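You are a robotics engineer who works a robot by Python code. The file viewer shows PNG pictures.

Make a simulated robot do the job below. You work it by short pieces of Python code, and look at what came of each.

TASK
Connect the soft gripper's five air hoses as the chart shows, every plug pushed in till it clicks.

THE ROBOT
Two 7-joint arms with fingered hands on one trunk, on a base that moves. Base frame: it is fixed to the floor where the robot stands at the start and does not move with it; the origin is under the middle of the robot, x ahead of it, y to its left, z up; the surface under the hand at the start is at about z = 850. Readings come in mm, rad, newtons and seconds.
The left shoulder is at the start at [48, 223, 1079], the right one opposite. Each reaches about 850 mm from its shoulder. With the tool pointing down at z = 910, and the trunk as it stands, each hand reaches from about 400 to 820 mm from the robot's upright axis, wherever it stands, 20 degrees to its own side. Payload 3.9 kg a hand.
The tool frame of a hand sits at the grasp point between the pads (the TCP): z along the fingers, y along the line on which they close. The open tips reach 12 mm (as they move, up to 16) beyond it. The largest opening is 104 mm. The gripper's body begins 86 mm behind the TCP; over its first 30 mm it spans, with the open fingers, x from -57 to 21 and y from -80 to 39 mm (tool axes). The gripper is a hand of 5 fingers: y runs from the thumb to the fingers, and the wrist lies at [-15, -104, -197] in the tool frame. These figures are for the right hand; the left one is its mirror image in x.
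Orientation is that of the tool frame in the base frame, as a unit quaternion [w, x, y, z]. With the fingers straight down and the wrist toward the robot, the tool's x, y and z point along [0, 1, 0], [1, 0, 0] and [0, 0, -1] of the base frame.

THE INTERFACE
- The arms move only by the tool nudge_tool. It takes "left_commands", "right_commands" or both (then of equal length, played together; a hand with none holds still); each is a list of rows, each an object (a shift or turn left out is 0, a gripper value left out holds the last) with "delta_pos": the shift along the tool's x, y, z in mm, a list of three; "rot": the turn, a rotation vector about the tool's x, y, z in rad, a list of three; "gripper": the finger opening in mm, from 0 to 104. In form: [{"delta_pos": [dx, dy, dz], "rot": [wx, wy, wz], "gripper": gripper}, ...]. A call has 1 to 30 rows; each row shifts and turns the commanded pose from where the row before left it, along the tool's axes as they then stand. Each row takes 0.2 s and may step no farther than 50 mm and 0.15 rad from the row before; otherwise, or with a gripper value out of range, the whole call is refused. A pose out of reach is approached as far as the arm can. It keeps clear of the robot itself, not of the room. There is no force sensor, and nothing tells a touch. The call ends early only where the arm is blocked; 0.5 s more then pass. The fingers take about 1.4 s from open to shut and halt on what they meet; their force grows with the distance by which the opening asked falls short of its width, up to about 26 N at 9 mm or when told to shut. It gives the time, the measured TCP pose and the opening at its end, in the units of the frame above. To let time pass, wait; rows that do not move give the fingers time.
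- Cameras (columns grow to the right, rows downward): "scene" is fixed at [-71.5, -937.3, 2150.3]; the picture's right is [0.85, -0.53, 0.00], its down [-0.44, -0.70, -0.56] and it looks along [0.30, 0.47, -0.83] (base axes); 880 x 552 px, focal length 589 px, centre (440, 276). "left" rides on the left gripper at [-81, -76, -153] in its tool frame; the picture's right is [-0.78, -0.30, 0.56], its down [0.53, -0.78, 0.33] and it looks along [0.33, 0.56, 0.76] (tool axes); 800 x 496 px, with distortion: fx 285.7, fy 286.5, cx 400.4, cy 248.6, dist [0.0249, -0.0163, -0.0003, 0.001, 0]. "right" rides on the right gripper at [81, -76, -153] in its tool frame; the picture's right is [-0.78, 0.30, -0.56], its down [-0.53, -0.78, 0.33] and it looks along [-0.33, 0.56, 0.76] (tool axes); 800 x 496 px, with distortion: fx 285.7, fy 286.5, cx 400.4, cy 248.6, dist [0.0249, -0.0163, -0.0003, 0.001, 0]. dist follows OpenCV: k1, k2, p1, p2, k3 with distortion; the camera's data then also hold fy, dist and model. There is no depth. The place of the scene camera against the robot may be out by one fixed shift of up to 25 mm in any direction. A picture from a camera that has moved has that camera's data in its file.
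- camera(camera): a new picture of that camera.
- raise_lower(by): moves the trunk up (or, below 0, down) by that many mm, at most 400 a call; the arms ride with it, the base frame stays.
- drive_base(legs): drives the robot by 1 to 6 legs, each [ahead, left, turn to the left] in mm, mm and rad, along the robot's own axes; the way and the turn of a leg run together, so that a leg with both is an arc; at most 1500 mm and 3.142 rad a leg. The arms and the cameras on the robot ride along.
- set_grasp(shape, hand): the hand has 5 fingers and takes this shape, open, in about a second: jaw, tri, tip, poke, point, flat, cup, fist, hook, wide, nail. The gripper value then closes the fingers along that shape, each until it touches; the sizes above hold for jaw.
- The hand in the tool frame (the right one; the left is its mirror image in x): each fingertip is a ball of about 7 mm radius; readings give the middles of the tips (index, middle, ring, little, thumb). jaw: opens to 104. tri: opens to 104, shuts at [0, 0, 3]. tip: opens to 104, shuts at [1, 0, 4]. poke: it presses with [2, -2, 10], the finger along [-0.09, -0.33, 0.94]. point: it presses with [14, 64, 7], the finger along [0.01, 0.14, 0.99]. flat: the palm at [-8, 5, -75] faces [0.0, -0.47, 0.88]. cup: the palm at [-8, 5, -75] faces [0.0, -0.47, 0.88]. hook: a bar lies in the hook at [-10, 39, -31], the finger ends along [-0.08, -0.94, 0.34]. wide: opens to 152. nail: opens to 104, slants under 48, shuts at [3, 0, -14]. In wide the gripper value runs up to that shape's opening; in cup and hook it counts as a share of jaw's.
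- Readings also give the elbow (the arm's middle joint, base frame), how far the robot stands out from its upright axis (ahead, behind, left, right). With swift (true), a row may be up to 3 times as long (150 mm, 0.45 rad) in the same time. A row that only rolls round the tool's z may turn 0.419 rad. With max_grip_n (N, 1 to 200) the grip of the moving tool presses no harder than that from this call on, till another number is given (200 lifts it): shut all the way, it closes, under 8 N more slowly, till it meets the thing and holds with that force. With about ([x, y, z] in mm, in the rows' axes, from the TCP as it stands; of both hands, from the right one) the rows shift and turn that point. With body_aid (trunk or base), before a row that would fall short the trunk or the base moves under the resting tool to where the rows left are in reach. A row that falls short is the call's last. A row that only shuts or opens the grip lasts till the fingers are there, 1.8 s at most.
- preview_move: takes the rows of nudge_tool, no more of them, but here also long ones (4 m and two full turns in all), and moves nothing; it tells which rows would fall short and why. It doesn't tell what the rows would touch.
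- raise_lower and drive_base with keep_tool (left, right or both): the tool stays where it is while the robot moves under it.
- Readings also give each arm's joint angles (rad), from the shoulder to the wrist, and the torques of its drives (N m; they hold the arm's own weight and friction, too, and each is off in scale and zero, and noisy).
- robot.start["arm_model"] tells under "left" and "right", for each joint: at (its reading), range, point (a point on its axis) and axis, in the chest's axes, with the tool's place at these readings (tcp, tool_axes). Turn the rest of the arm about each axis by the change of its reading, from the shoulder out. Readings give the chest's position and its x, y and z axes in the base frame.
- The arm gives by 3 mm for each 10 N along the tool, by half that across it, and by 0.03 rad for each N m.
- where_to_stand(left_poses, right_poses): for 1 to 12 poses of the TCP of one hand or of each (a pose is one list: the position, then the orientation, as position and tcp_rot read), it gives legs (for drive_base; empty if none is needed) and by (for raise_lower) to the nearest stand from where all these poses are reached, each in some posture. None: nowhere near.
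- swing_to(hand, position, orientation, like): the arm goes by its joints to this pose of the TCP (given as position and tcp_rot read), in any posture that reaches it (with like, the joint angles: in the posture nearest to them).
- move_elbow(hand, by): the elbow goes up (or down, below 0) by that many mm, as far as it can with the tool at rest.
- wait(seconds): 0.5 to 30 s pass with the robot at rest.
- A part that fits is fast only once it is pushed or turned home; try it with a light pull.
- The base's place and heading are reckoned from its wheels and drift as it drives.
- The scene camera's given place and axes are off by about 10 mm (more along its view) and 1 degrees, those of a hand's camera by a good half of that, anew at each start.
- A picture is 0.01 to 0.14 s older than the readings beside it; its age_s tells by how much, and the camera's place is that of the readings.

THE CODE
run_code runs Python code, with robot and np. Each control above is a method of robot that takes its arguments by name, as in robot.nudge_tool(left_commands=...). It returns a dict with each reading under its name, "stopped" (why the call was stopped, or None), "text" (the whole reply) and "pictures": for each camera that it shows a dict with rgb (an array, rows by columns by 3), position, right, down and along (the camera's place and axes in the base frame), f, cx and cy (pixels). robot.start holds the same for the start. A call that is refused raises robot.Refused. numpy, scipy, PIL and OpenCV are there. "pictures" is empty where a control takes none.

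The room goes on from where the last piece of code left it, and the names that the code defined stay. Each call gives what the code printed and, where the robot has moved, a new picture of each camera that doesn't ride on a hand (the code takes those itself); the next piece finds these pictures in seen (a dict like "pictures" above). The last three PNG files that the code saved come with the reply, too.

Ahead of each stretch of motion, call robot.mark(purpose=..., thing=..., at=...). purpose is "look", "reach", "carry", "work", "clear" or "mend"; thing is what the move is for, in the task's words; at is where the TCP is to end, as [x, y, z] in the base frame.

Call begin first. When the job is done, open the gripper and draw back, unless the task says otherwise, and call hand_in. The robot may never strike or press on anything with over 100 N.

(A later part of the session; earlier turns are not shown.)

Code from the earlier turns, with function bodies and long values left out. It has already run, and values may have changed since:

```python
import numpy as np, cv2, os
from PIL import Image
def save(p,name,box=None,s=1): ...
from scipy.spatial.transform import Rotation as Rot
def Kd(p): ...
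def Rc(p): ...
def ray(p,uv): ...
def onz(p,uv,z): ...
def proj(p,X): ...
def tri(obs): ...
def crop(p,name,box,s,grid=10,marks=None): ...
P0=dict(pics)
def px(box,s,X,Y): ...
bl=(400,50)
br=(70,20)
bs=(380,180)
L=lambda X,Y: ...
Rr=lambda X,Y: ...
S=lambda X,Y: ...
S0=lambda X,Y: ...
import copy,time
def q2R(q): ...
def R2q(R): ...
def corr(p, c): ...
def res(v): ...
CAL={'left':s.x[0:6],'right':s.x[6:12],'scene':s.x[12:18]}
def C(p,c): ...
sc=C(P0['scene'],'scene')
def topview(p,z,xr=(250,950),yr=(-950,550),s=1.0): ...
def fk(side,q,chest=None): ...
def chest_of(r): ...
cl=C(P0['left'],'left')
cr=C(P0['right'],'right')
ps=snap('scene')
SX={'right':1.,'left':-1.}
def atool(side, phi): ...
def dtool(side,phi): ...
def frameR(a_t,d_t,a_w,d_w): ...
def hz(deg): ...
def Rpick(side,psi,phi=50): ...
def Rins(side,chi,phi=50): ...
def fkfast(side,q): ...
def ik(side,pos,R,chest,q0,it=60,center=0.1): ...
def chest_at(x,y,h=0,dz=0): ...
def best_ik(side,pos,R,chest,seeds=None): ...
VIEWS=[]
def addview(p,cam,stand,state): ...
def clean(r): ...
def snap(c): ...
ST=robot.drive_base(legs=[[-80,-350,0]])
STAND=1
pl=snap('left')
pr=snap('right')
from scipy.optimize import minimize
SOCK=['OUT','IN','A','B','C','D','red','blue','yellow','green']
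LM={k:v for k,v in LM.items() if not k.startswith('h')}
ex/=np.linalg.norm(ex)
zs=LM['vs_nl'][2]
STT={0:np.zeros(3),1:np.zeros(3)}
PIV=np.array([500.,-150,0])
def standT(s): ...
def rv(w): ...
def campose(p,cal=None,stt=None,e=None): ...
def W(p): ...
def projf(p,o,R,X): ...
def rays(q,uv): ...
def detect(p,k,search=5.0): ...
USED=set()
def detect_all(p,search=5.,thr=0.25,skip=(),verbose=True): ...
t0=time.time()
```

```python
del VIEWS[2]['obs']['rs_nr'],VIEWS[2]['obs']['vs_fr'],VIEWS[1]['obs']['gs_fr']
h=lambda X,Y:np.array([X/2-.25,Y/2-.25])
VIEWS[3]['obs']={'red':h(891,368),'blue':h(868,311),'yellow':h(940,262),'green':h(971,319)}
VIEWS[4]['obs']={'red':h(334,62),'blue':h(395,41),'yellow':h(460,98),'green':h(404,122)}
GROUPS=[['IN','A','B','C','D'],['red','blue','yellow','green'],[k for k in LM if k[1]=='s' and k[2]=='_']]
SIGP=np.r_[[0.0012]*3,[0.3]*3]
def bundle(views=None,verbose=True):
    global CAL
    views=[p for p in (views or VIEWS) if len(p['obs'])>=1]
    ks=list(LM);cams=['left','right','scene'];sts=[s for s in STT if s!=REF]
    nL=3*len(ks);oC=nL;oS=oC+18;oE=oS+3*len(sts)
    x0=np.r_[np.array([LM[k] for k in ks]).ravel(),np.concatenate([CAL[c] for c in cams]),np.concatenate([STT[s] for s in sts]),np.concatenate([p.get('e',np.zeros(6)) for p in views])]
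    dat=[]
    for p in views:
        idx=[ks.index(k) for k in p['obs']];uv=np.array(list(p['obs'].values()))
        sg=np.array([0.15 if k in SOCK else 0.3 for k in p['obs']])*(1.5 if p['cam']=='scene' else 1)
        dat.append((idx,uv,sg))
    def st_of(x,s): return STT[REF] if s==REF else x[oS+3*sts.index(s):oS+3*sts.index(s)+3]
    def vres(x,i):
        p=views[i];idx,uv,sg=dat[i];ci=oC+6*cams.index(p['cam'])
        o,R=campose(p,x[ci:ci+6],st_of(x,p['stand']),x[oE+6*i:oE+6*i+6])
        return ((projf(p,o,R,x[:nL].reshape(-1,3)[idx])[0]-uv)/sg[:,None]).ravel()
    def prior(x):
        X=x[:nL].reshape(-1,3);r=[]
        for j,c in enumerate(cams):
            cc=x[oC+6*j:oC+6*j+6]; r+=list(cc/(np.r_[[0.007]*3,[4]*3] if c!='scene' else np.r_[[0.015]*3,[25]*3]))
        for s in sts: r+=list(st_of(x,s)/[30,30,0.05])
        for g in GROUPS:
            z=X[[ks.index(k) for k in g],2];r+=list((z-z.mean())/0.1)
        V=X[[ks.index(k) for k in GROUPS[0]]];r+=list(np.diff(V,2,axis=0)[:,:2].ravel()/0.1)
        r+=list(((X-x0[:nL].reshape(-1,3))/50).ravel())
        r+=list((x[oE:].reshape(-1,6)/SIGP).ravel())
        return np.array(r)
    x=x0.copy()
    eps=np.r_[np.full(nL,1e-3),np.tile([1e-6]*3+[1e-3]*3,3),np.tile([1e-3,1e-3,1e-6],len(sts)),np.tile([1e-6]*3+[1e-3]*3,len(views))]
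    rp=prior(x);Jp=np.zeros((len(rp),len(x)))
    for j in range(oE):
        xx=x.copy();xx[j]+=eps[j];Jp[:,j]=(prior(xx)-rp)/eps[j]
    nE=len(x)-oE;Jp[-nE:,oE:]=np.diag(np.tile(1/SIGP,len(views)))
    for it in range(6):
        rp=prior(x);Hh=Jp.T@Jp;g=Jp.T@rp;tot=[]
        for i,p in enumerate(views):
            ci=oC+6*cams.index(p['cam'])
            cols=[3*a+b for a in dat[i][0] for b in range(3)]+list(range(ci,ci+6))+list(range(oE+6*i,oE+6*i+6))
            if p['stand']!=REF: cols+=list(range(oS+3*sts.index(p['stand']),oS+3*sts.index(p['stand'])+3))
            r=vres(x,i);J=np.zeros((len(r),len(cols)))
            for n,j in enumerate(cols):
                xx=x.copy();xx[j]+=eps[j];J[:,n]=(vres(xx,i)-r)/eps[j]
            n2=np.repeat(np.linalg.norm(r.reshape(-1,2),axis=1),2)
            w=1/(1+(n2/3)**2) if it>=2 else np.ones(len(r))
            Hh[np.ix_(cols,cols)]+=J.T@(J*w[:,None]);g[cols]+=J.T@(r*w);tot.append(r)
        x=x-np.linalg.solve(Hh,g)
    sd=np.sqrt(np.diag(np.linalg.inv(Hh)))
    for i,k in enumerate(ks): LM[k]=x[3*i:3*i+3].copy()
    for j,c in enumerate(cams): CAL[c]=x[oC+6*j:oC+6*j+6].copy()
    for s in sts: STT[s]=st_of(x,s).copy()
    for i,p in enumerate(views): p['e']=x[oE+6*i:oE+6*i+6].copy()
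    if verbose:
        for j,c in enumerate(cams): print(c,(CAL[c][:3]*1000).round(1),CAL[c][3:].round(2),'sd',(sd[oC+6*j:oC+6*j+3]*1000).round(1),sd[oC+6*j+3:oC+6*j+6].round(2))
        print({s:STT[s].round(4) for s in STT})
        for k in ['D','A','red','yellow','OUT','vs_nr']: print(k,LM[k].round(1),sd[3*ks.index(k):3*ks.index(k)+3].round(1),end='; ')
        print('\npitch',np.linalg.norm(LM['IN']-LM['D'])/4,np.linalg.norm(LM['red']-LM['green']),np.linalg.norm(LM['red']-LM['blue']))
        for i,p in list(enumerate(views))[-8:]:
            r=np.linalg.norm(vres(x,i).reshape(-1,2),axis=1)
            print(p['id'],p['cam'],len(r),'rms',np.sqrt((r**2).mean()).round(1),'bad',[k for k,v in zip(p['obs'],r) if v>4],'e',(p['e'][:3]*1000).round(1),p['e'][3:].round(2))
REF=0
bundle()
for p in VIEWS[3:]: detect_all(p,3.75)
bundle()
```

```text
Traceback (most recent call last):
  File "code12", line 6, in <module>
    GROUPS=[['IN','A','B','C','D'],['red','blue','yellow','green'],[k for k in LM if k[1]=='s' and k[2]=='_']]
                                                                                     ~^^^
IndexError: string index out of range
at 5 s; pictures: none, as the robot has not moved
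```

```python
GROUPS=[['IN','A','B','C','D'],['red','blue','yellow','green'],[k for k in LM if 's_' in k]]
SIGP=np.r_[[0.0012]*3,[0.3]*3]
def bundle(views=None,verbose=True,nshow=6):
    views=[p for p in (views or VIEWS) if len(p['obs'])>=1]
    ks=list(LM);cams=['left','right','scene'];sts=[s for s in STT if s!=REF]
    nL=3*len(ks);oC=nL;oS=oC+18;oE=oS+3*len(sts)
    x0=np.r_[np.array([LM[k] for k in ks]).ravel(),np.concatenate([CAL[c] for c in cams]),np.concatenate([STT[s] for s in sts]),np.concatenate([p.get('e',np.zeros(6)) for p in views])]
    dat=[]
    for p in views:
        idx=[ks.index(k) for k in p['obs']];uv=np.array(list(p['obs'].values()))
        sg=np.array([0.15 if k in SOCK else 0.3 for k in p['obs']])*(1.5 if p['cam']=='scene' else 1)
        dat.append((idx,uv,sg))
    def st_of(x,s): return STT[REF] if s==REF else x[oS+3*sts.index(s):oS+3*sts.index(s)+3]
    def vres(x,i):
        p=views[i];idx,uv,sg=dat[i];ci=oC+6*cams.index(p['cam'])
        o,R=campose(p,x[ci:ci+6],st_of(x,p['stand']),x[oE+6*i:oE+6*i+6])
        return ((projf(p,o,R,x[:nL].reshape(-1,3)[idx])[0]-uv)/sg[:,None]).ravel()
    def prior(x):
        X=x[:nL].reshape(-1,3);r=[]
        for j,c in enumerate(cams):
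            cc=x[oC+6*j:oC+6*j+6]; r+=list(cc/(np.r_[[0.007]*3,[4]*3] if c!='scene' else np.r_[[0.015]*3,[25]*3]))
        for s in sts: r+=list(st_of(x,s)/[30,30,0.05])
        for g in GROUPS:
            z=X[[ks.index(k) for k in g],2];r+=list((z-z.mean())/0.1)
        V=X[[ks.index(k) for k in GROUPS[0]]];r+=list(np.diff(V,2,axis=0)[:,:2].ravel()/0.1)
        r+=list(((X-x0[:nL].reshape(-1,3))/50).ravel())
        r+=list((x[oE:].reshape(-1,6)/SIGP).ravel())
        return np.array(r)
    x=x0.copy()
    eps=np.r_[np.full(nL,1e-3),np.tile([1e-6]*3+[1e-3]*3,3),np.tile([1e-3,1e-3,1e-6],len(sts)),np.tile([1e-6]*3+[1e-3]*3,len(views))]
    rp=prior(x);Jp=np.zeros((len(rp),len(x)))
    for j in range(oE):
        xx=x.copy();xx[j]+=eps[j];Jp[:,j]=(prior(xx)-rp)/eps[j]
    nE=len(x)-oE;Jp[-nE:,oE:]=np.diag(np.tile(1/SIGP,len(views)))
    for it in range(6):
        rp=prior(x);Hh=Jp.T@Jp;g=Jp.T@rp
        for i,p in enumerate(views):
            ci=oC+6*cams.index(p['cam'])
            cols=[3*a+b for a in dat[i][0] for b in range(3)]+list(range(ci,ci+6))+list(range(oE+6*i,oE+6*i+6))
            if p['stand']!=REF: cols+=list(range(oS+3*sts.index(p['stand']),oS+3*sts.index(p['stand'])+3))
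            r=vres(x,i);J=np.zeros((len(r),len(cols)))
            for n,j in enumerate(cols):
                xx=x.copy();xx[j]+=eps[j];J[:,n]=(vres(xx,i)-r)/eps[j]
            n2=np.repeat(np.linalg.norm(r.reshape(-1,2),axis=1),2)
            w=1/(1+(n2/3)**2) if it>=2 else np.ones(len(r))
            Hh[np.ix_(cols,cols)]+=J.T@(J*w[:,None]);g[cols]+=J.T@(r*w)
        x=x-np.linalg.solve(Hh,g)
    sd=np.sqrt(np.diag(np.linalg.inv(Hh)))
    for i,k in enumerate(ks): LM[k]=x[3*i:3*i+3].copy()
    for j,c in enumerate(cams): CAL[c]=x[oC+6*j:oC+6*j+6].copy()
    for s in sts: STT[s]=st_of(x,s).copy()
    for i,p in enumerate(views): p['e']=x[oE+6*i:oE+6*i+6].copy()
    if verbose:
        for j,c in enumerate(cams[:2]): print(c,(CAL[c][:3]*1000).round(1),CAL[c][3:].round(2),'sd',(sd[oC+6*j:oC+6*j+3]*1000).round(1),sd[oC+6*j+3:oC+6*j+6].round(2))
        print({s:STT[s].round(4) for s in STT})
        for k in ['D','red','vs_nr']: print(k,LM[k].round(1),sd[3*ks.index(k):3*ks.index(k)+3].round(1),end='; ')
        print('\npitch',np.round([np.linalg.norm(LM['IN']-LM['D'])/4,np.linalg.norm(LM['red']-LM['green']),np.linalg.norm(LM['red']-LM['blue'])],2))
        for i,p in list(enumerate(views))[-nshow:]:
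            r=np.linalg.norm(vres(x,i).reshape(-1,2),axis=1)
            print(p['id'],p['cam'],len(r),'rms',np.sqrt((r**2).mean()).round(1),'bad',[k for k,v in zip(p['obs'],r) if v>4],'e',(p['e'][:3]*1000).round(1),p['e'][3:].round(2))
REF=0
bundle()
for p in VIEWS[3:]: detect_all(p,3.75)
bundle()
```

```text
left [ 3.1  5.3 -5.9] [-1.52 -0.05  3.36] sd [4.5 3.7 4.2] [3.05 2.96 2.94]
right [-1.  -5.3  0.6] [ 2.29  2.57 -2.  ] sd [3.9 3.6 3.8] [3.03 2.97 2.83]
{0: array([0., 0., 0.]), 1: array([ 0.017, 14.937, -0.   ])}
D [ 600.3 -116.1  899.8] [4.1 3.1 5. ]; red [ 557.7 -220.   968.8] [3.8 3.5 4.4]; vs_nr [ 560.2 -141.4  869.6] [3.9 3.1 5.3]; 
pitch [41.07 50.81 50.81]
0 left 13 rms 0.1 bad [] e [ 0.6  0.2 -0.4] [ 0.   -0.1  -0.06]
1 right 22 rms 0.3 bad [] e [ 0.2 -0.5 -0.2] [-0.06 -0.01 -0.06]
2 scene 19 rms 0.2 bad [] e [-0.1  0.1 -0.1] [-0. -0.  0.]
3 left 4 rms 0.7 bad [] e [-0.5 -0.   0.2] [-0.01  0.1   0.08]
4 right 4 rms 1.0 bad [] e [-0.2  0.4  0.2] [0.07 0.02 0.05]
3 left D:0.05(0.7,-0.6) red:0.02(0.2,-0.2) blue:0.03(0.0,-0.3) yellow:0.02(-0.4,-0.0) green:0.02(0.3,0.0) vs_nr:0.07(0.8,-0.4) gs_nl:0.06(0.7,-0.2) gs_nr:0.06(0.3,0.1) vs_fr:0.08(0.8,-0.7)
4 right D:0.06(1.1,0.3) red:0.05(0.5,0.3) blue:0.06(0.6,0.2) yellow:0.05(0.3,0.3) green:0.05(0.5,0.2) vs_nr:0.21(0.7,0.1) gs_nl:0.16(0.6,0.2) gs_nr:0.10(0.3,0.4) gs_fr:0.13(0.9,0.7) ts_nl:0.04(-0.9,0.6) ts_fl:0.04(-0.6,0.3) ts_nr:0.06(-0.9,0.3) ts_fr:0.06(-0.8,0.1)
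left [ 1.5  4.1 -5.2] [-1.38 -0.23  2.82] sd [4.  2.8 3.9] [2.97 2.9  2.92]
right [-2.2 -6.   0.9] [ 2.17  2.41 -1.84] sd [3.6 3.1 3.6] [2.96 2.9  2.81]
{0: array([0., 0., 0.]), 1: array([-1.087, 14.557,  0.003])}
D [ 600.1 -115.9  899.2] [4.1 3.1 4.9]; red [ 557.6 -219.9  968.1] [3.7 3.5 4.4]; vs_nr [ 560.1 -141.3  868.7] [3.8 3.1 5.2]; 
pitch [41.11 50.85 50.87]
0 left 13 rms 0.1 bad [] e [ 0.5  0.1 -0.2] [ 0.04 -0.1   0.01]
1 right 22 rms 0.2 bad [] e [ 0.4 -0.6 -0.3] [-0.04 -0.   -0.12]
2 scene 19 rms 0.2 bad [] e [-0.1  0.1 -0. ] [-0. -0.  0.]
3 left 9 rms 0.3 bad [] e [-0.5 -0.   0. ] [-0.05  0.1   0.  ]
4 right 13 rms 0.2 bad [] e [-0.5  0.5  0.3] [0.05 0.02 0.11]
at 5 s; pictures: none, as the robot has not moved
```

```python
def toW(pos,R=None):
    Rs,ts=standT(STT[STAND]); return (Rs@np.array(pos)+ts) if R is None else (Rs@np.array(pos)+ts,Rs@R)
def toB(pos,R=None):
    Rs,ts=standT(STT[STAND]); return Rs.T@(np.array(pos)-ts) if R is None else (Rs.T@(np.array(pos)-ts),Rs.T@R)
def meas(side,st=None):
    st=st or ST; return np.array(st[side+'_position']),q2R(st[side+'_tcp_rot'])
def measW(side): return toW(*meas(side))
G=np.array([0,0,3.3])
def hand_spheres(side,w):
    s=[((0,w/2+7,3),7),((0,-w/2-7,2),8.5),((3,w/2+16,-22),9),((3,-w/2-20,-25),11),((5,-48,-75),20),((-11,20,-22),10),((-28,18,-25),10),((-44,18,-37),10),((-25,-5,-42),12),((-40,-5,-50),12),((-15,12,-72),33),((-45,15,-62),14),((-15,-22,-112),42),((-15,-70,-153),48),((-15,-104,-197),66),((85,-83,-162),32)]
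    return np.array([np.array(c)*[SX[side],1,1] for c,r in s]),np.array([r for c,r in s])
ZT=861.5
def obst_dist(P):
    ex=(LM['D']-LM['IN']);ex[2]=0;ex/=np.linalg.norm(ex);ef=np.cross([0,0,1.],ex);B=np.array([ef,ex,[0,0,1.]]).T
    def box(c,lo,hi):
        q=(P-c)@B;d=np.maximum(np.array(lo)-q,q-np.array(hi));return np.linalg.norm(np.maximum(d,0),axis=1)+np.minimum(d.max(1),0)
    def cyl(c,r,top): 
        d=np.c_[np.linalg.norm(P[:,:2]-c,axis=1)-r,P[:,2]-top];return np.linalg.norm(np.maximum(d,0),axis=1)+np.minimum(d.max(1),0)
    gc=np.mean([LM[k] for k in GROUPS[1]],0)
    D={'table':box(np.array([330,0,ZT]),(0,-470,-40),(570,1500,0)),'valves':box(LM['B'],(-27,-104,-40),(30,104,0)),'stand':box(gc,(-43,-43,-110),(43,43,0)),'reg':box(LM['OUT'],(-42,-45,-55),(20,22,0)),'ring':cyl(np.array([488,21]),27,905),'tact':cyl(np.array([429,-663]),20,905),'cup':cyl(np.array([705,-330]),18,885)}
    b0=np.array([739,140,932.]);e1=np.array([-44.2,-407.3,0]);e1/=np.linalg.norm(e1);e2=np.array([136.8,-18.2,256.6]);e2-=e1*(e1@e2);e2/=np.linalg.norm(e2)
    q=(P-b0)@np.array([e1,e2,np.cross(e1,e2)]).T;d=np.maximum(np.array([0,0,-3])-q,q-np.array([410,291,3]));D['chart']=np.linalg.norm(np.maximum(d,0),axis=1)
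    D['wall']=(np.array([320,534,0.])-P)@np.array([0.105,0.994,0])
    return D
def clearance(side,poses,w):
    C_,r=hand_spheres(side,w);best={}
    for i,(p,R) in enumerate(poses):
        for k,d in obst_dist(p+C_@R.T).items():
            d=d-r;j=d.argmin()
            if k not in best or d[j]<best[k][0]: best[k]=(round(float(d[j]),1),i,int(j))
    return {k:v for k,v in best.items() if v[0]<40}
from scipy.spatial.transform import Slerp
from scipy.interpolate import PchipInterpolator
def path(start,wps,vmax=35,wmax=0.12,ease=True,nmin=1):
    # smooth path through waypoints (world), returns list of poses, one a row
    P=[start[0]]+[np.array(w[0],float) for w in wps];Rs=[start[1]]+[w[1] for w in wps]
    seg=[max(np.linalg.norm(P[i+1]-P[i])/vmax,np.linalg.norm(Rot.from_matrix(Rs[i].T@Rs[i+1]).as_rotvec())/wmax,1e-3) for i in range(len(wps))]
    s=np.r_[0,np.cumsum(seg)];fp=PchipInterpolator(s,np.array(P));fr=Slerp(s,Rot.from_matrix(np.array(Rs)))
    ss=np.linspace(0,s[-1],400);PP=fp(ss);RR=fr(ss)
    ds=np.maximum(np.linalg.norm(np.diff(PP,axis=0),axis=1)/vmax,(RR[:-1].inv()*RR[1:]).magnitude()/wmax)+1e-9;cum=np.r_[0,np.cumsum(ds)]
    n=max(nmin,int(np.ceil(cum[-1]+(1.5 if ease and cum[-1]>1 else 0))))
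    wt=np.ones(n)
    if ease and n>=4: wt[0]=wt[-1]=0.45;wt[1]=wt[-2]=0.8
    u=np.interp(np.cumsum(wt)/wt.sum()*cum[-1],cum,ss);u=np.clip(u,0,s[-1])
    return [(fp(x),fr(x).as_matrix()) for x in u]
def rows_of(start,poses,grip=None,g0=None):
    rows=[];p,R=start
    for i,(p2,R2) in enumerate(poses):
        row={'delta_pos':[float(v) for v in R.T@(p2-p)],'rot':[float(v) for v in Rot.from_matrix(R.T@R2).as_rotvec()]}
        if grip is not None: row['gripper']=float(grip if g0 is None else g0+(grip-g0)*min(1,(i+1)/max(1,0.7*len(poses))))
        rows.append(row);p,R=p2,R2
    return rows
def plan(side,wps,grip=None,ramp=True,prev=True,start=None,**kw):
    st=start or measW(side);poses=path(st,wps,**kw)
    rows=rows_of(st,poses,grip,min(104,ST[side+'_gripper_width']) if ramp else None)
    if prev:
        print(side,len(rows),'rows; clearance',clearance(side,poses,grip if grip is not None else ST[side+'_gripper_width']))
        print(robot.preview_move(**{side+'_commands':rows})['text'])
    return rows,poses
def show(side):
    p,R=measW(side);print(side,'t',ST['t'],'posW',p.round(1),'w',ST[side+'_gripper_width'],'tips',ST[side+'_fingertips'][0],ST[side+'_fingertips'][4],'q',np.round(ST[side+'_joint angles'],2),'elbow',ST[side+'_elbow'],'stopped',ST['stopped'])
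def run(side,pl_,**kw):
    global ST
    rows,poses=pl_
    ST=robot.nudge_tool(**{side+'_commands':rows},**kw);show(side)
    if poses:
        p,R=measW(side);print('  err',(p-poses[-1][0]).round(1),(Rot.from_matrix(R@poses[-1][1].T).as_rotvec()*1000).round(0))
    if ST['stopped']: print(ST['text'])
def mark(purpose,thing,posW): robot.mark(purpose=purpose,thing=thing,at=[float(round(v)) for v in toB(posW)])
UP=np.array([0,0,1.])
cl1=W(VIEWS[3]);cr1=W(VIEWS[4])
c3,e=tri([(W(VIEWS[0]),px(bl,4,1216,574)),(W(VIEWS[1]),px(br,4,704,787)),(cl1,h(811,586)),(cr1,h(87,64))]);print(c3,e)
Rg=Rpick('left',84);pg=c3+UP*2-Rg@G
pl1=plan('left',[(pg+UP*70,Rg)],grip=38)
```

```text
[512.613 -73.702 868.466] [array([0.3, 0.2]), array([-0.2, -0. ]), array([-0.1,  0. ]), array([ 0.4, -0. ])]
left 9 rows; clearance {}
every row is in reach
left fingertips at the last pose, as now bent (base frame): [[570.0, -95.0, 943.0], [505.0, -120.0, 981.0], [503.0, -116.0, 998.0], [501.0, -113.0, 1012.0], [453.0, -83.0, 942.0]]
at 5 s; pictures: scene
```

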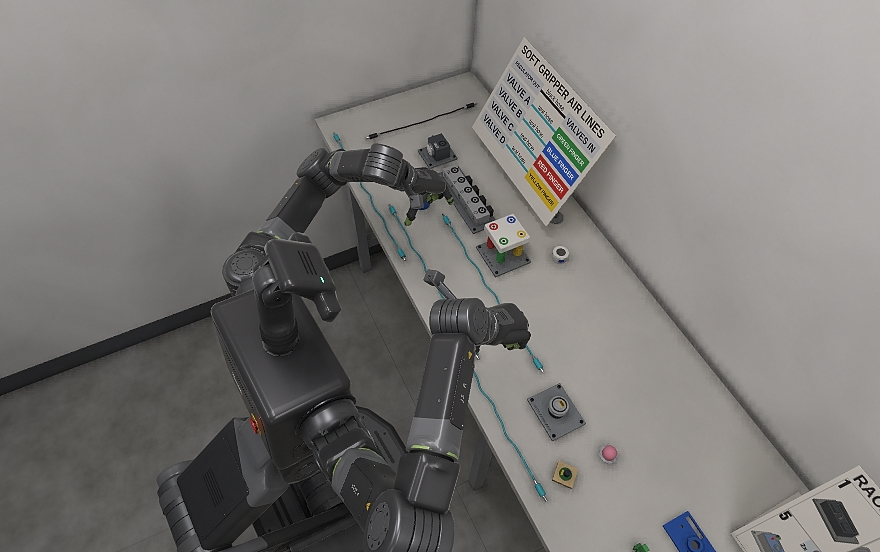

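```python
mark('reach','teal hose plug for valve D',pg)
run('left',pl1)
pl=snap('left');pr=snap('right');detect_all(pl,6.25);detect_all(pr,3.75);bundle()
save(pl,'l.png',None,2);crop(pr,'r.png',(0,0,300,200),4)
```

```text
left t 7.5 posW [512.4 -76.4 944.8] w 38.4 tips [0.2, 25.7, 4.6] [-0.3, -27.1, 3.3] q [ 1.75  0.64 -1.62  1.77  0.6  -1.75  0.62] elbow [248.6, 42.6, 1090.9] stopped None
  err [ 0.1 -0.2  2.2] [-2.  3. -3.]
5 left rs_nl:0.22(7.2,-5.0) rs_fr:0.22(-4.8,-3.6)
6 right D:0.06(-0.3,-0.7) red:0.06(-0.7,-0.8) blue:0.05(-0.6,-0.9) yellow:0.05(-0.6,-0.9) green:0.05(-0.7,-0.8) vs_nr:0.23(-0.6,-0.7) gs_nl:0.20(-0.7,-1.0) gs_nr:0.10(-0.8,-0.6) gs_fr:0.12(-0.4,-0.8) ts_nl:0.04(-1.3,-0.5) ts_fl:0.07(-1.3,-0.5) ts_nr:0.06(-1.3,-0.7) ts_fr:0.08(-1.4,-0.3)
left [ 0.7  3.6 -5.8] [-3.43 -0.03  2.18] sd [3.7 2.6 3.2] [2.37 2.5  2.27]
right [-1.8 -6.7 -0.1] [ 2.74  1.1  -3.44] sd [3.  2.8 2.9] [2.93 2.59 2.68]
{0: array([0., 0., 0.]), 1: array([-0.865, 13.304,  0.004])}
D [ 601.2 -114.7  899.5] [3.5 2.5 2. ]; red [ 558.7 -219.1  968.6] [3.2 3.  1.9]; vs_nr [ 561.  -140.3  868.9] [3.4 2.6 2.1]; 
pitch [41.25 51.05 51.08]
1 right 22 rms 0.2 bad [] e [ 0.2 -0.6 -0.3] [-0.03  0.02 -0.12]
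2 scene 19 rms 0.2 bad [] e [-0.1  0.1 -0.1] [-0. -0.  0.]
3 left 9 rms 0.3 bad [] e [-0.5  0.1  0.2] [-0.03  0.12  0.  ]
4 right 13 rms 0.3 bad [] e [-1.1  0.3  0.6] [0.11 0.15 0.04]
5 left 2 rms 14.3 bad ['rs_nl'] e [ 0.1  0.  -0. ] [-0.   -0.02 -0.02]
6 right 13 rms 0.3 bad [] e [ 0.9  0.1 -0.4] [-0.06 -0.17  0.07]
at 8 s; pictures: scene, l.png, r.png
```

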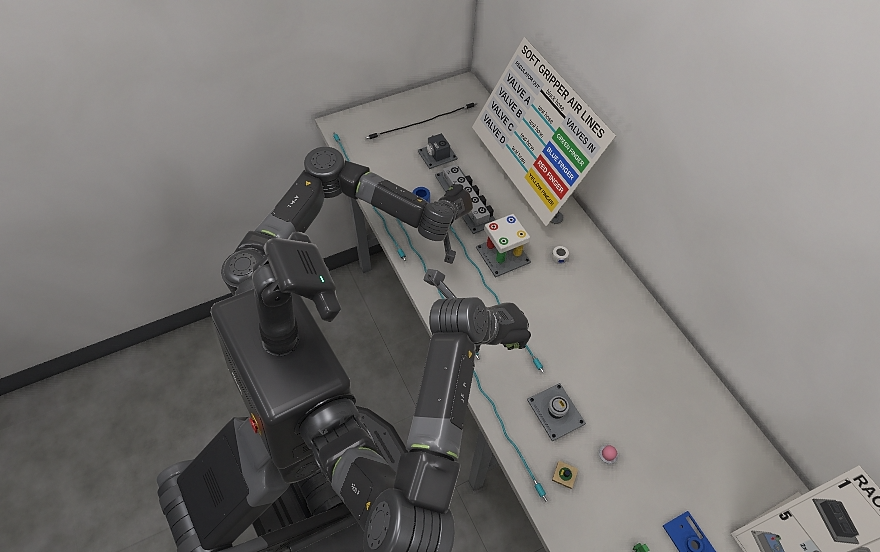

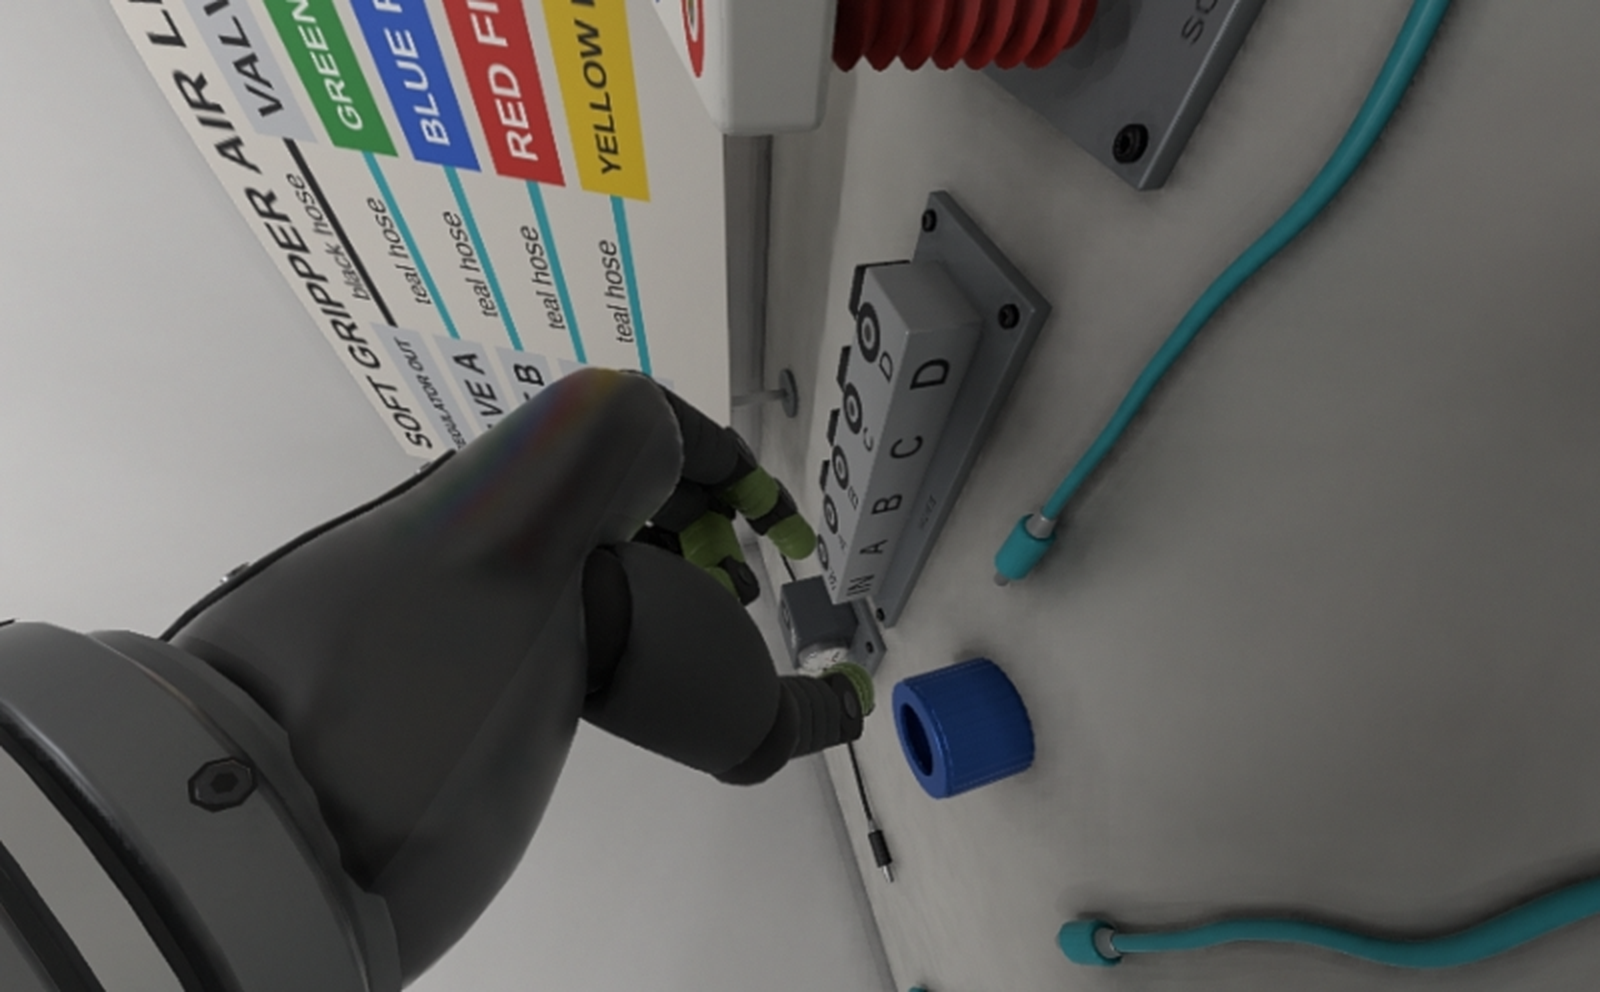

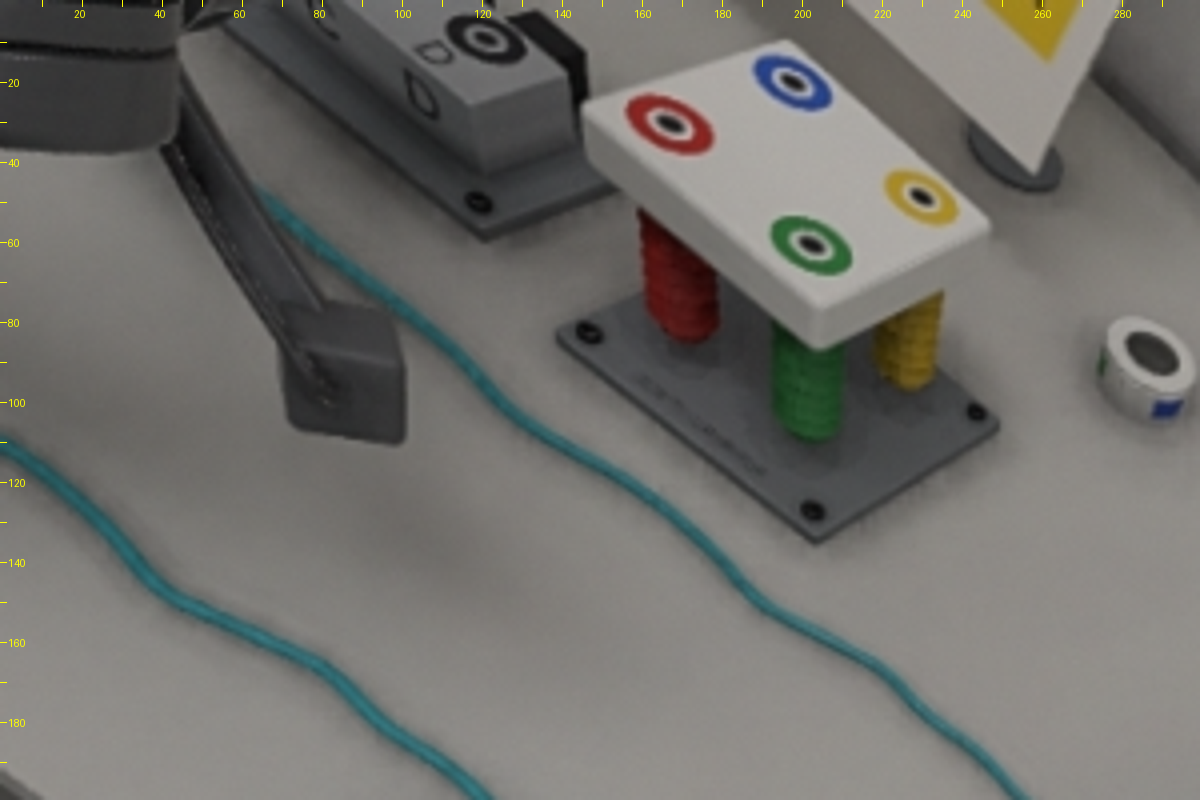

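```python
pl['obs']={'D':h(868,333),'C':h(853,407),'B':h(841,468),'A':h(830,514),'vs_nr':h(1008,316),'vs_fr':h(929,219),'gs_nl':h(1129,143),'vs_nl':h(881,614),'rs_nr':h(869,648)}
bundle(verbose=False);detect_all(pl,3.75,skip=('rs_nl','rs_fr','vs_fl','IN'));bundle()
q=W(pl);p_,R_=measW('left')
tips=p_+np.array(ST['left_fingertips'])@R_.T
crop(pl,'l.png',(360,210,560,400),7,marks=proj(q,np.r_[tips,[c3]]))
c3,e=tri([(W(VIEWS[0]),px(bl,4,1216,574)),(W(VIEWS[1]),px(br,4,704,787)),(W(VIEWS[3]),h(811,586)),(W(VIEWS[4]),h(87,64)),(q,h(1024,549))]);print(c3,e)
```

```text
5 left A:0.15(0.4,0.4) B:0.11(0.7,0.3) C:0.11(0.5,0.3) D:0.05(0.3,0.1) vs_nl:0.25(-0.4,-1.0) rs_nr:0.18(-0.1,-1.8) gs_nl:0.30(-0.6,-0.1)
left [-1.3  4.2 -5.5] [-5.21  3.05  7.31] sd [2.9 1.9 2.7] [1.42 2.34 1.99]
right [-2.4 -7.9 -0.9] [ 1.6   2.75 -2.33] sd [2.6 2.5 2.5] [2.57 2.41 2.04]
{0: array([0., 0., 0.]), 1: array([-2.084,  6.065,  0.004])}
D [ 605.9 -114.2  888. ] [3.  2.2 1.4]; red [ 562.7 -220.8  958.5] [3.  2.6 1.2]; vs_nr [ 564.8 -140.3  856.8] [3.  2.3 1.6]; 
pitch [42.12 52.13 52.09]
1 right 22 rms 0.2 bad [] e [ 0.2 -0.6 -0.1] [-0.03  0.02 -0.11]
2 scene 19 rms 0.2 bad [] e [-0.1  0.1 -0.1] [-0.  0. -0.]
3 left 9 rms 0.4 bad [] e [-0.5  0.2  0.3] [0.01 0.13 0.  ]
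4 right 13 rms 0.3 bad [] e [-1.1  0.3  0.5] [0.11 0.15 0.03]
5 left 7 rms 0.5 bad [] e [ 0.  -0.  -0.1] [-0.05 -0.02  0.01]
6 right 13 rms 0.4 bad [] e [ 0.8  0.1 -0.4] [-0.07 -0.16  0.06]
[516.382 -71.085 855.877] [array([-0.2,  0.4]), array([-0.1,  0.1]), array([ 0.2, -0.1]), array([0.8, 0.3]), array([-1.1,  0.7])]
at 8 s; pictures: l.png
```

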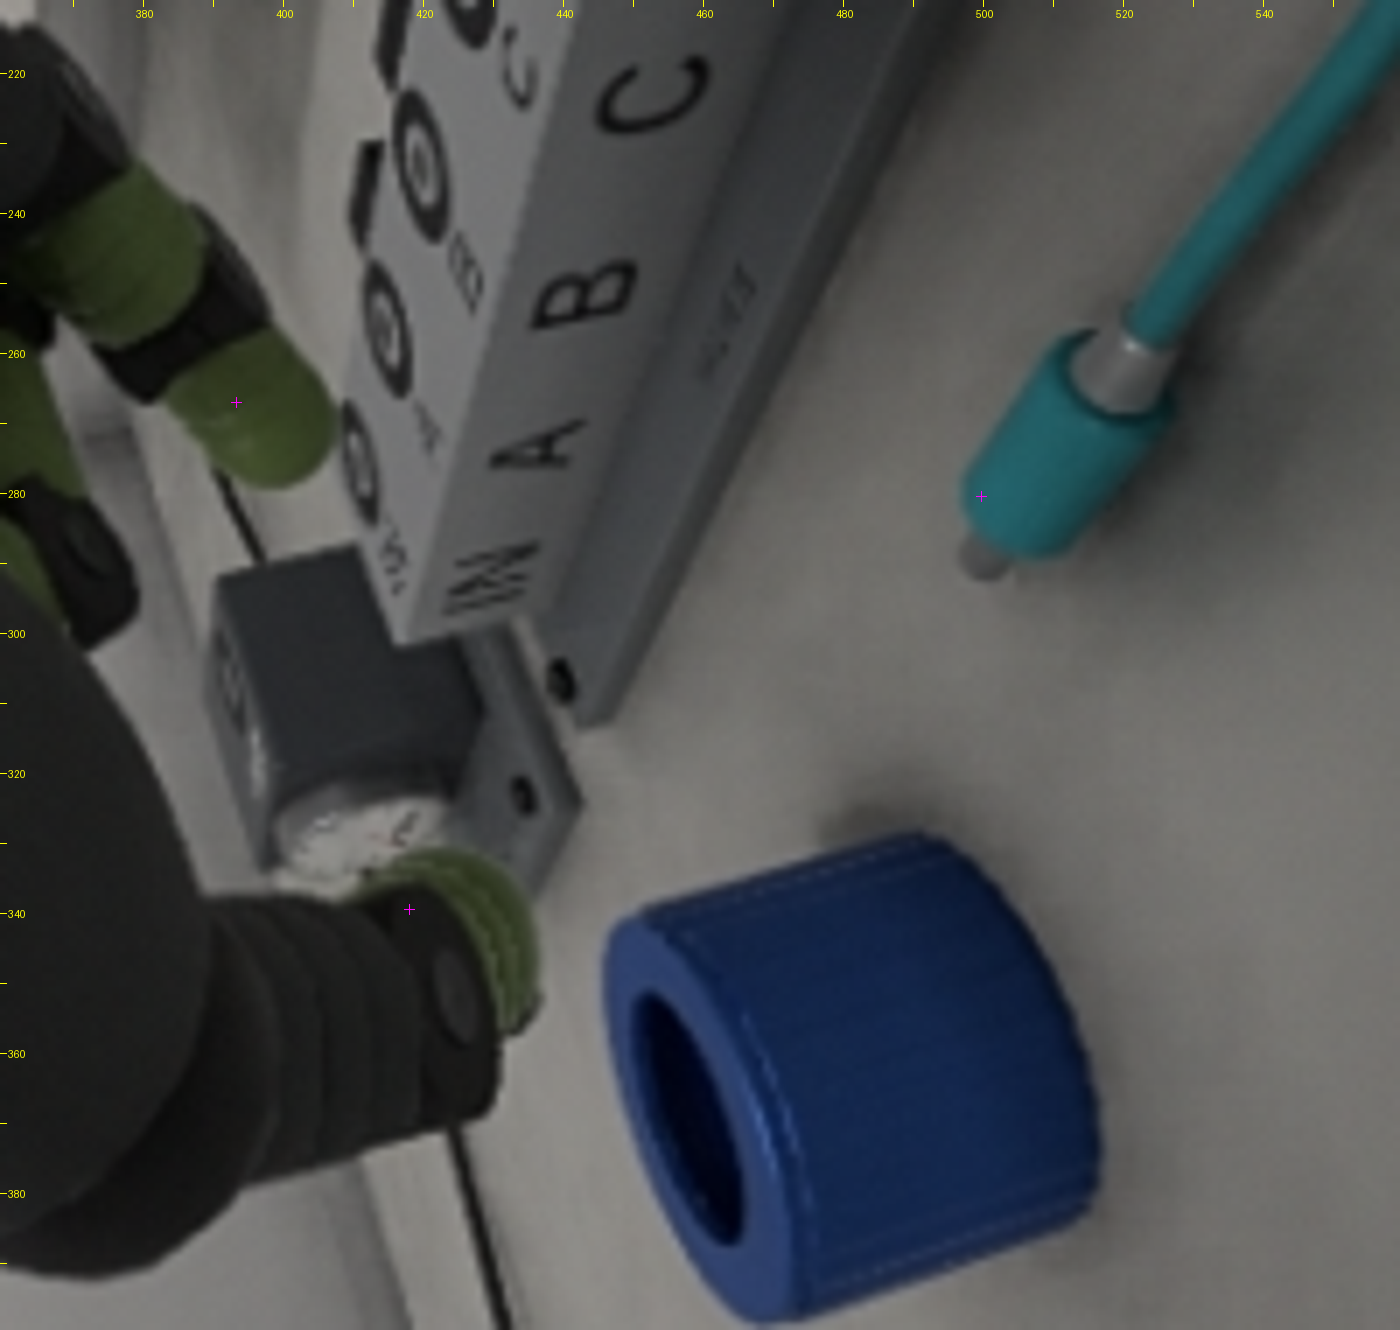

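```python
for p in VIEWS:
    if p['cam']!='scene':
        t,R=meas(p['cam'],p['state']);print(p['id'],p['cam'],((np.array(p['position'])-t)@R).round(1),(Rot.from_matrix(R.T@Rc(p)).as_rotvec()).round(4))
import inspect
TIPOBS=[(0,0,(391,229.3)),(0,1,(374.6,241.9)),(0,2,(355.3,251)),(1,0,(414.2,231.8)),(1,1,(430.1,244.3)),(1,2,(448.5,253.2)),(5,0,(397.8,269.8))]
def tipres(cal):
    r=[]
    for vi,f,uv in TIPOBS:
        p=VIEWS[vi];t,R=meas(p['cam'],p['state']);X=t+R@np.array(p['state'][p['cam']+'_fingertips'][f])
        o,Rc_=campose(p,cal[p['cam']],np.zeros(3),np.zeros(6));r+=list(projf(p,o,Rc_,X)[0][0]-uv)
    return np.array(r)
print(tipres(CAL).reshape(-1,2))
```

```text
0 left [ -82.   -78.7 -153.1] [-0.674 -0.67  -2.507]
1 right [  81.5  -75.3 -153.2] [-0.672  0.67   2.507]
3 left [ -82.8  -78.9 -153.5] [-0.674 -0.674 -2.509]
4 right [  81.4  -75.9 -153.9] [-0.674  0.672  2.504]
5 left [ -84.2  -79.  -151.9] [-0.674 -0.672 -2.505]
6 right [  81.8  -76.8 -154.6] [-0.671  0.672  2.507]
[[-2.103 -5.169]
 [-1.819 -5.799]
 [-2.538 -5.191]
 [ 0.633 -2.235]
 [ 1.026 -3.069]
 [ 2.502 -2.104]
 [-4.595 -2.902]]
at 8 s; pictures: none, as the robot has not moved
```

```python
MNT={'left':(np.array([-82,-78.85,-153.05]),rv([-0.674,-0.672,-2.507])),'right':(np.array([81.3,-75.5,-153.25]),rv([-0.6725,0.6715,2.506]))}
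def tool_of(p,refined=True):
    # tool pose in world from a hand picture
    m,Rm=MNT[p['cam']];R=Rc(p);o=np.array(p['position'],float)
    if refined:
        cal=CAL[p['cam']];o2,R2=campose(p);R=R2@rv(cal[:3]).T;o=o2-R@cal[3:]
    else:
        Rs,ts=standT(STT[p['stand']]);R=Rs@R;o=Rs@o+ts
    Rt=R@Rm.T;return o-Rt@m,Rt
def cam_in_tool(side,cal=None):
    cal=CAL[side] if cal is None else cal;m,Rm=MNT[side];return m+Rm@cal[3:],Rm@rv(cal[:3])
def tipres(cal):
    r=[]
    for vi,f,uv in TIPOBS:
        p=VIEWS[vi];o,R=cam_in_tool(p['cam'],cal[p['cam']]);r+=list(projf(p,o,R,np.array(p['state'][p['cam']+'_fingertips'][f]))[0][0]-uv)
    return np.array(r)
def bundle(views=None,verbose=True,nshow=3,its=6):
    views=[p for p in (views or VIEWS) if len(p['obs'])>=1]
    ks=list(LM);cams=['left','right','scene'];sts=[s for s in STT if s!=REF]
    nL=3*len(ks);oC=nL;oS=oC+18;oE=oS+3*len(sts)
    x0=np.r_[np.array([LM[k] for k in ks]).ravel(),np.concatenate([CAL[c] for c in cams]),np.concatenate([STT[s] for s in sts]),np.concatenate([p.get('e',np.zeros(6)) for p in views])]
    dat=[]
    for p in views:
        idx=[ks.index(k) for k in p['obs']];uv=np.array(list(p['obs'].values()))
        sg=np.array([0.15 if k in SOCK else 0.35 for k in p['obs']])*(1.5 if p['cam']=='scene' else 1)
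        dat.append((idx,uv,sg))
    def st_of(x,s): return STT[REF] if s==REF else x[oS+3*sts.index(s):oS+3*sts.index(s)+3]
    def vres(x,i):
        p=views[i];idx,uv,sg=dat[i];ci=oC+6*cams.index(p['cam'])
        o,R=campose(p,x[ci:ci+6],st_of(x,p['stand']),x[oE+6*i:oE+6*i+6])
        return ((projf(p,o,R,x[:nL].reshape(-1,3)[idx])[0]-uv)/sg[:,None]).ravel()
    def prior(x):
        X=x[:nL].reshape(-1,3);r=[]
        for j,c in enumerate(cams):
            cc=x[oC+6*j:oC+6*j+6]; r+=list(cc/(np.r_[[0.007]*3,[4]*3] if c!='scene' else np.r_[[0.015]*3,[25]*3]))
        r+=list(tipres({'left':x[oC:oC+6],'right':x[oC+6:oC+12]})/1.5)
        for s in sts: r+=list(st_of(x,s)/[30,30,0.05])
        for g in GROUPS:
            z=X[[ks.index(k) for k in g],2];r+=list((z-z.mean())/0.1)
        V=X[[ks.index(k) for k in GROUPS[0]]];r+=list(np.diff(V,2,axis=0)[:,:2].ravel()/0.1)
        r+=list(((X-x0[:nL].reshape(-1,3))/50).ravel())
        r+=list((x[oE:].reshape(-1,6)/SIGP).ravel())
        return np.array(r)
    x=x0.copy()
    eps=np.r_[np.full(nL,1e-3),np.tile([1e-6]*3+[1e-3]*3,3),np.tile([1e-3,1e-3,1e-6],len(sts)),np.tile([1e-6]*3+[1e-3]*3,len(views))]
    rp=prior(x);Jp=np.zeros((len(rp),len(x)))
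    for j in range(oE):
        xx=x.copy();xx[j]+=eps[j];Jp[:,j]=(prior(xx)-rp)/eps[j]
    nE=len(x)-oE;Jp[-nE:,oE:]=np.diag(np.tile(1/SIGP,len(views)))
    for it in range(its):
        rp=prior(x);Hh=Jp.T@Jp;g=Jp.T@rp
        for i,p in enumerate(views):
            ci=oC+6*cams.index(p['cam'])
            cols=[3*a+b for a in dat[i][0] for b in range(3)]+list(range(ci,ci+6))+list(range(oE+6*i,oE+6*i+6))
            if p['stand']!=REF: cols+=list(range(oS+3*sts.index(p['stand']),oS+3*sts.index(p['stand'])+3))
            r=vres(x,i);J=np.zeros((len(r),len(cols)))
            for n,j in enumerate(cols):
                xx=x.copy();xx[j]+=eps[j];J[:,n]=(vres(xx,i)-r)/eps[j]
            n2=np.repeat(np.linalg.norm(r.reshape(-1,2),axis=1),2)
            w=1/(1+(n2/3)**2) if it>=1 else np.ones(len(r))
            Hh[np.ix_(cols,cols)]+=J.T@(J*w[:,None]);g[cols]+=J.T@(r*w)
        x=x-np.linalg.solve(Hh,g)
    sd=np.sqrt(np.diag(np.linalg.inv(Hh)))
    for i,k in enumerate(ks): LM[k]=x[3*i:3*i+3].copy()
    for j,c in enumerate(cams): CAL[c]=x[oC+6*j:oC+6*j+6].copy()
    for s in sts: STT[s]=st_of(x,s).copy()
    for i,p in enumerate(views): p['e']=x[oE+6*i:oE+6*i+6].copy()
    if verbose:
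        for j,c in enumerate(cams[:2]): print(c,(CAL[c][:3]*1000).round(1),CAL[c][3:].round(2),'sd',sd[oC+6*j+3:oC+6*j+6].round(2))
        print('stand',STT[STAND].round(4),end=' ')
        for k in ['D','red','vs_nr']: print(k,LM[k].round(1),end='; ')
        print('pitch',np.round([np.linalg.norm(LM['IN']-LM['D'])/4,np.linalg.norm(LM['red']-LM['green']),np.linalg.norm(LM['red']-LM['blue'])],2))
        for i,p in list(enumerate(views))[-nshow:]:
            r=np.linalg.norm(vres(x,i).reshape(-1,2),axis=1)
            print(p['id'],p['cam'],len(r),'rms',np.sqrt((r**2).mean()).round(1),'bad',[k for k,v in zip(p['obs'],r) if v>4],'e',(p['e'][:3]*1000).round(1),p['e'][3:].round(2))
bundle();print(tipres(CAL).reshape(-1,2));print(cam_in_tool('left')[0],cam_in_tool('right')[0])
# plug outline fitting: teal body as a cylinder
def teal_score(rgb):
    f=rgb.astype(float);return ((f[...,1]+f[...,2])/2-f[...,0])
def cyl_hull(q,o,R,c,a,r,l0,l1,n=40):
    a=a/np.linalg.norm(a);u=np.cross(a,[0.3,0.5,0.81]);u/=np.linalg.norm(u);v=np.cross(a,u)
    th=np.linspace(0,2*np.pi,n,endpoint=False);ring=r*(np.outer(np.cos(th),u)+np.outer(np.sin(th),v))
    return projf(q,o,R,np.r_[c+a*l0+ring,c+a*l1+ring])[0]
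PLUG=dict(r=7.,L=24.,rp=3.,Lp=13.,rf=4.2,Lf=9.)
def draw_plug(p,c,a,name,half=30,s=12,extra=None):
    from PIL import ImageDraw
    o,R=campose(p);m=projf(p,o,R,c)[0][0];box=(int(m[0]-half),int(m[1]-half),int(m[0]+half),int(m[1]+half))
    im=crop(p,None,box,s,marks=None if extra is None else projf(p,o,R,np.array(extra))[0]);d=ImageDraw.Draw(im);g=PLUG
    for r,l0,l1,col in [(g['r'],-g['L']/2,g['L']/2,'yellow'),(g['rp'],g['L']/2,g['L']/2+g['Lp'],'red'),(g['rf'],-g['L']/2-g['Lf'],-g['L']/2,'orange')]:
        uv=cyl_hull(p,o,R,c,a,r,l0,l1);XY=(uv-np.array(box[:2])+0.5)*s
        hull=XY[cv2.convexHull(XY.astype('f4'),returnPoints=False).ravel()]
        d.line([tuple(v) for v in np.r_[hull,hull[:1]]],fill=col)
        for v in XY: d.point(tuple(v),fill=col)
    if name: im.save(name)
    return im
def sheet(ims,name,cols=3):
    w=max(i.width for i in ims);h_=max(i.height for i in ims);n=len(ims);cols=min(cols,n)
    S_=Image.new('RGB',(w*cols,h_*((n+cols-1)//cols)))
    for k,i in enumerate(ims): S_.paste(i,((k%cols)*w,(k//cols)*h_))
    S_.save(name)
c3,e=tri([(W(VIEWS[0]),px(bl,4,1216,574)),(W(VIEWS[1]),px(br,4,704,787)),(W(VIEWS[3]),h(811,586)),(W(VIEWS[4]),h(87,64)),(W(pl),h(1024,549))]);print(c3,e)
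sheet([draw_plug(VIEWS[i],c3,hz(84),None,half=32,s=9) for i in (0,1,3,4,5)],'s.png')
```

```text
left [ 0.9  5.2 -3.6] [-6.78  0.19  9.38] sd [0.66 0.69 0.83]
right [-3.1 -6.1  1.2] [ 2.21  0.6  -1.15] sd [0.87 0.84 1.08]
stand [-2.957  5.926  0.003] D [ 609.5 -114.9  887.9]; red [ 565.8 -221.4  958.6]; vs_nr [ 568.3 -140.9  856.6]; pitch [42.19 52.17 52.17]
4 right 13 rms 0.2 bad [] e [-1.1  0.4  0.4] [0.11 0.14 0.04]
5 left 7 rms 0.5 bad [] e [ 0.2 -0.2 -0.2] [-0.09 -0.02  0.08]
6 right 13 rms 0.3 bad [] e [ 0.8  0.1 -0.5] [-0.05 -0.16  0.05]
[[-0.414 -0.673]
 [-0.331 -1.295]
 [-1.26  -0.639]
 [-0.994  0.404]
 [-0.484 -0.475]
 [ 1.097  0.477]
 [ 0.805  0.89 ]]
[ -73.497  -71.774 -149.623] [  79.641  -75.948 -155.154]
[519.985 -71.473 855.743] [array([-0.1,  0.4]), array([-0.1,  0.1]), array([ 0.2, -0. ]), array([0.7, 0.3]), array([-1. ,  0.5])]
at 8 s; pictures: s.png
```

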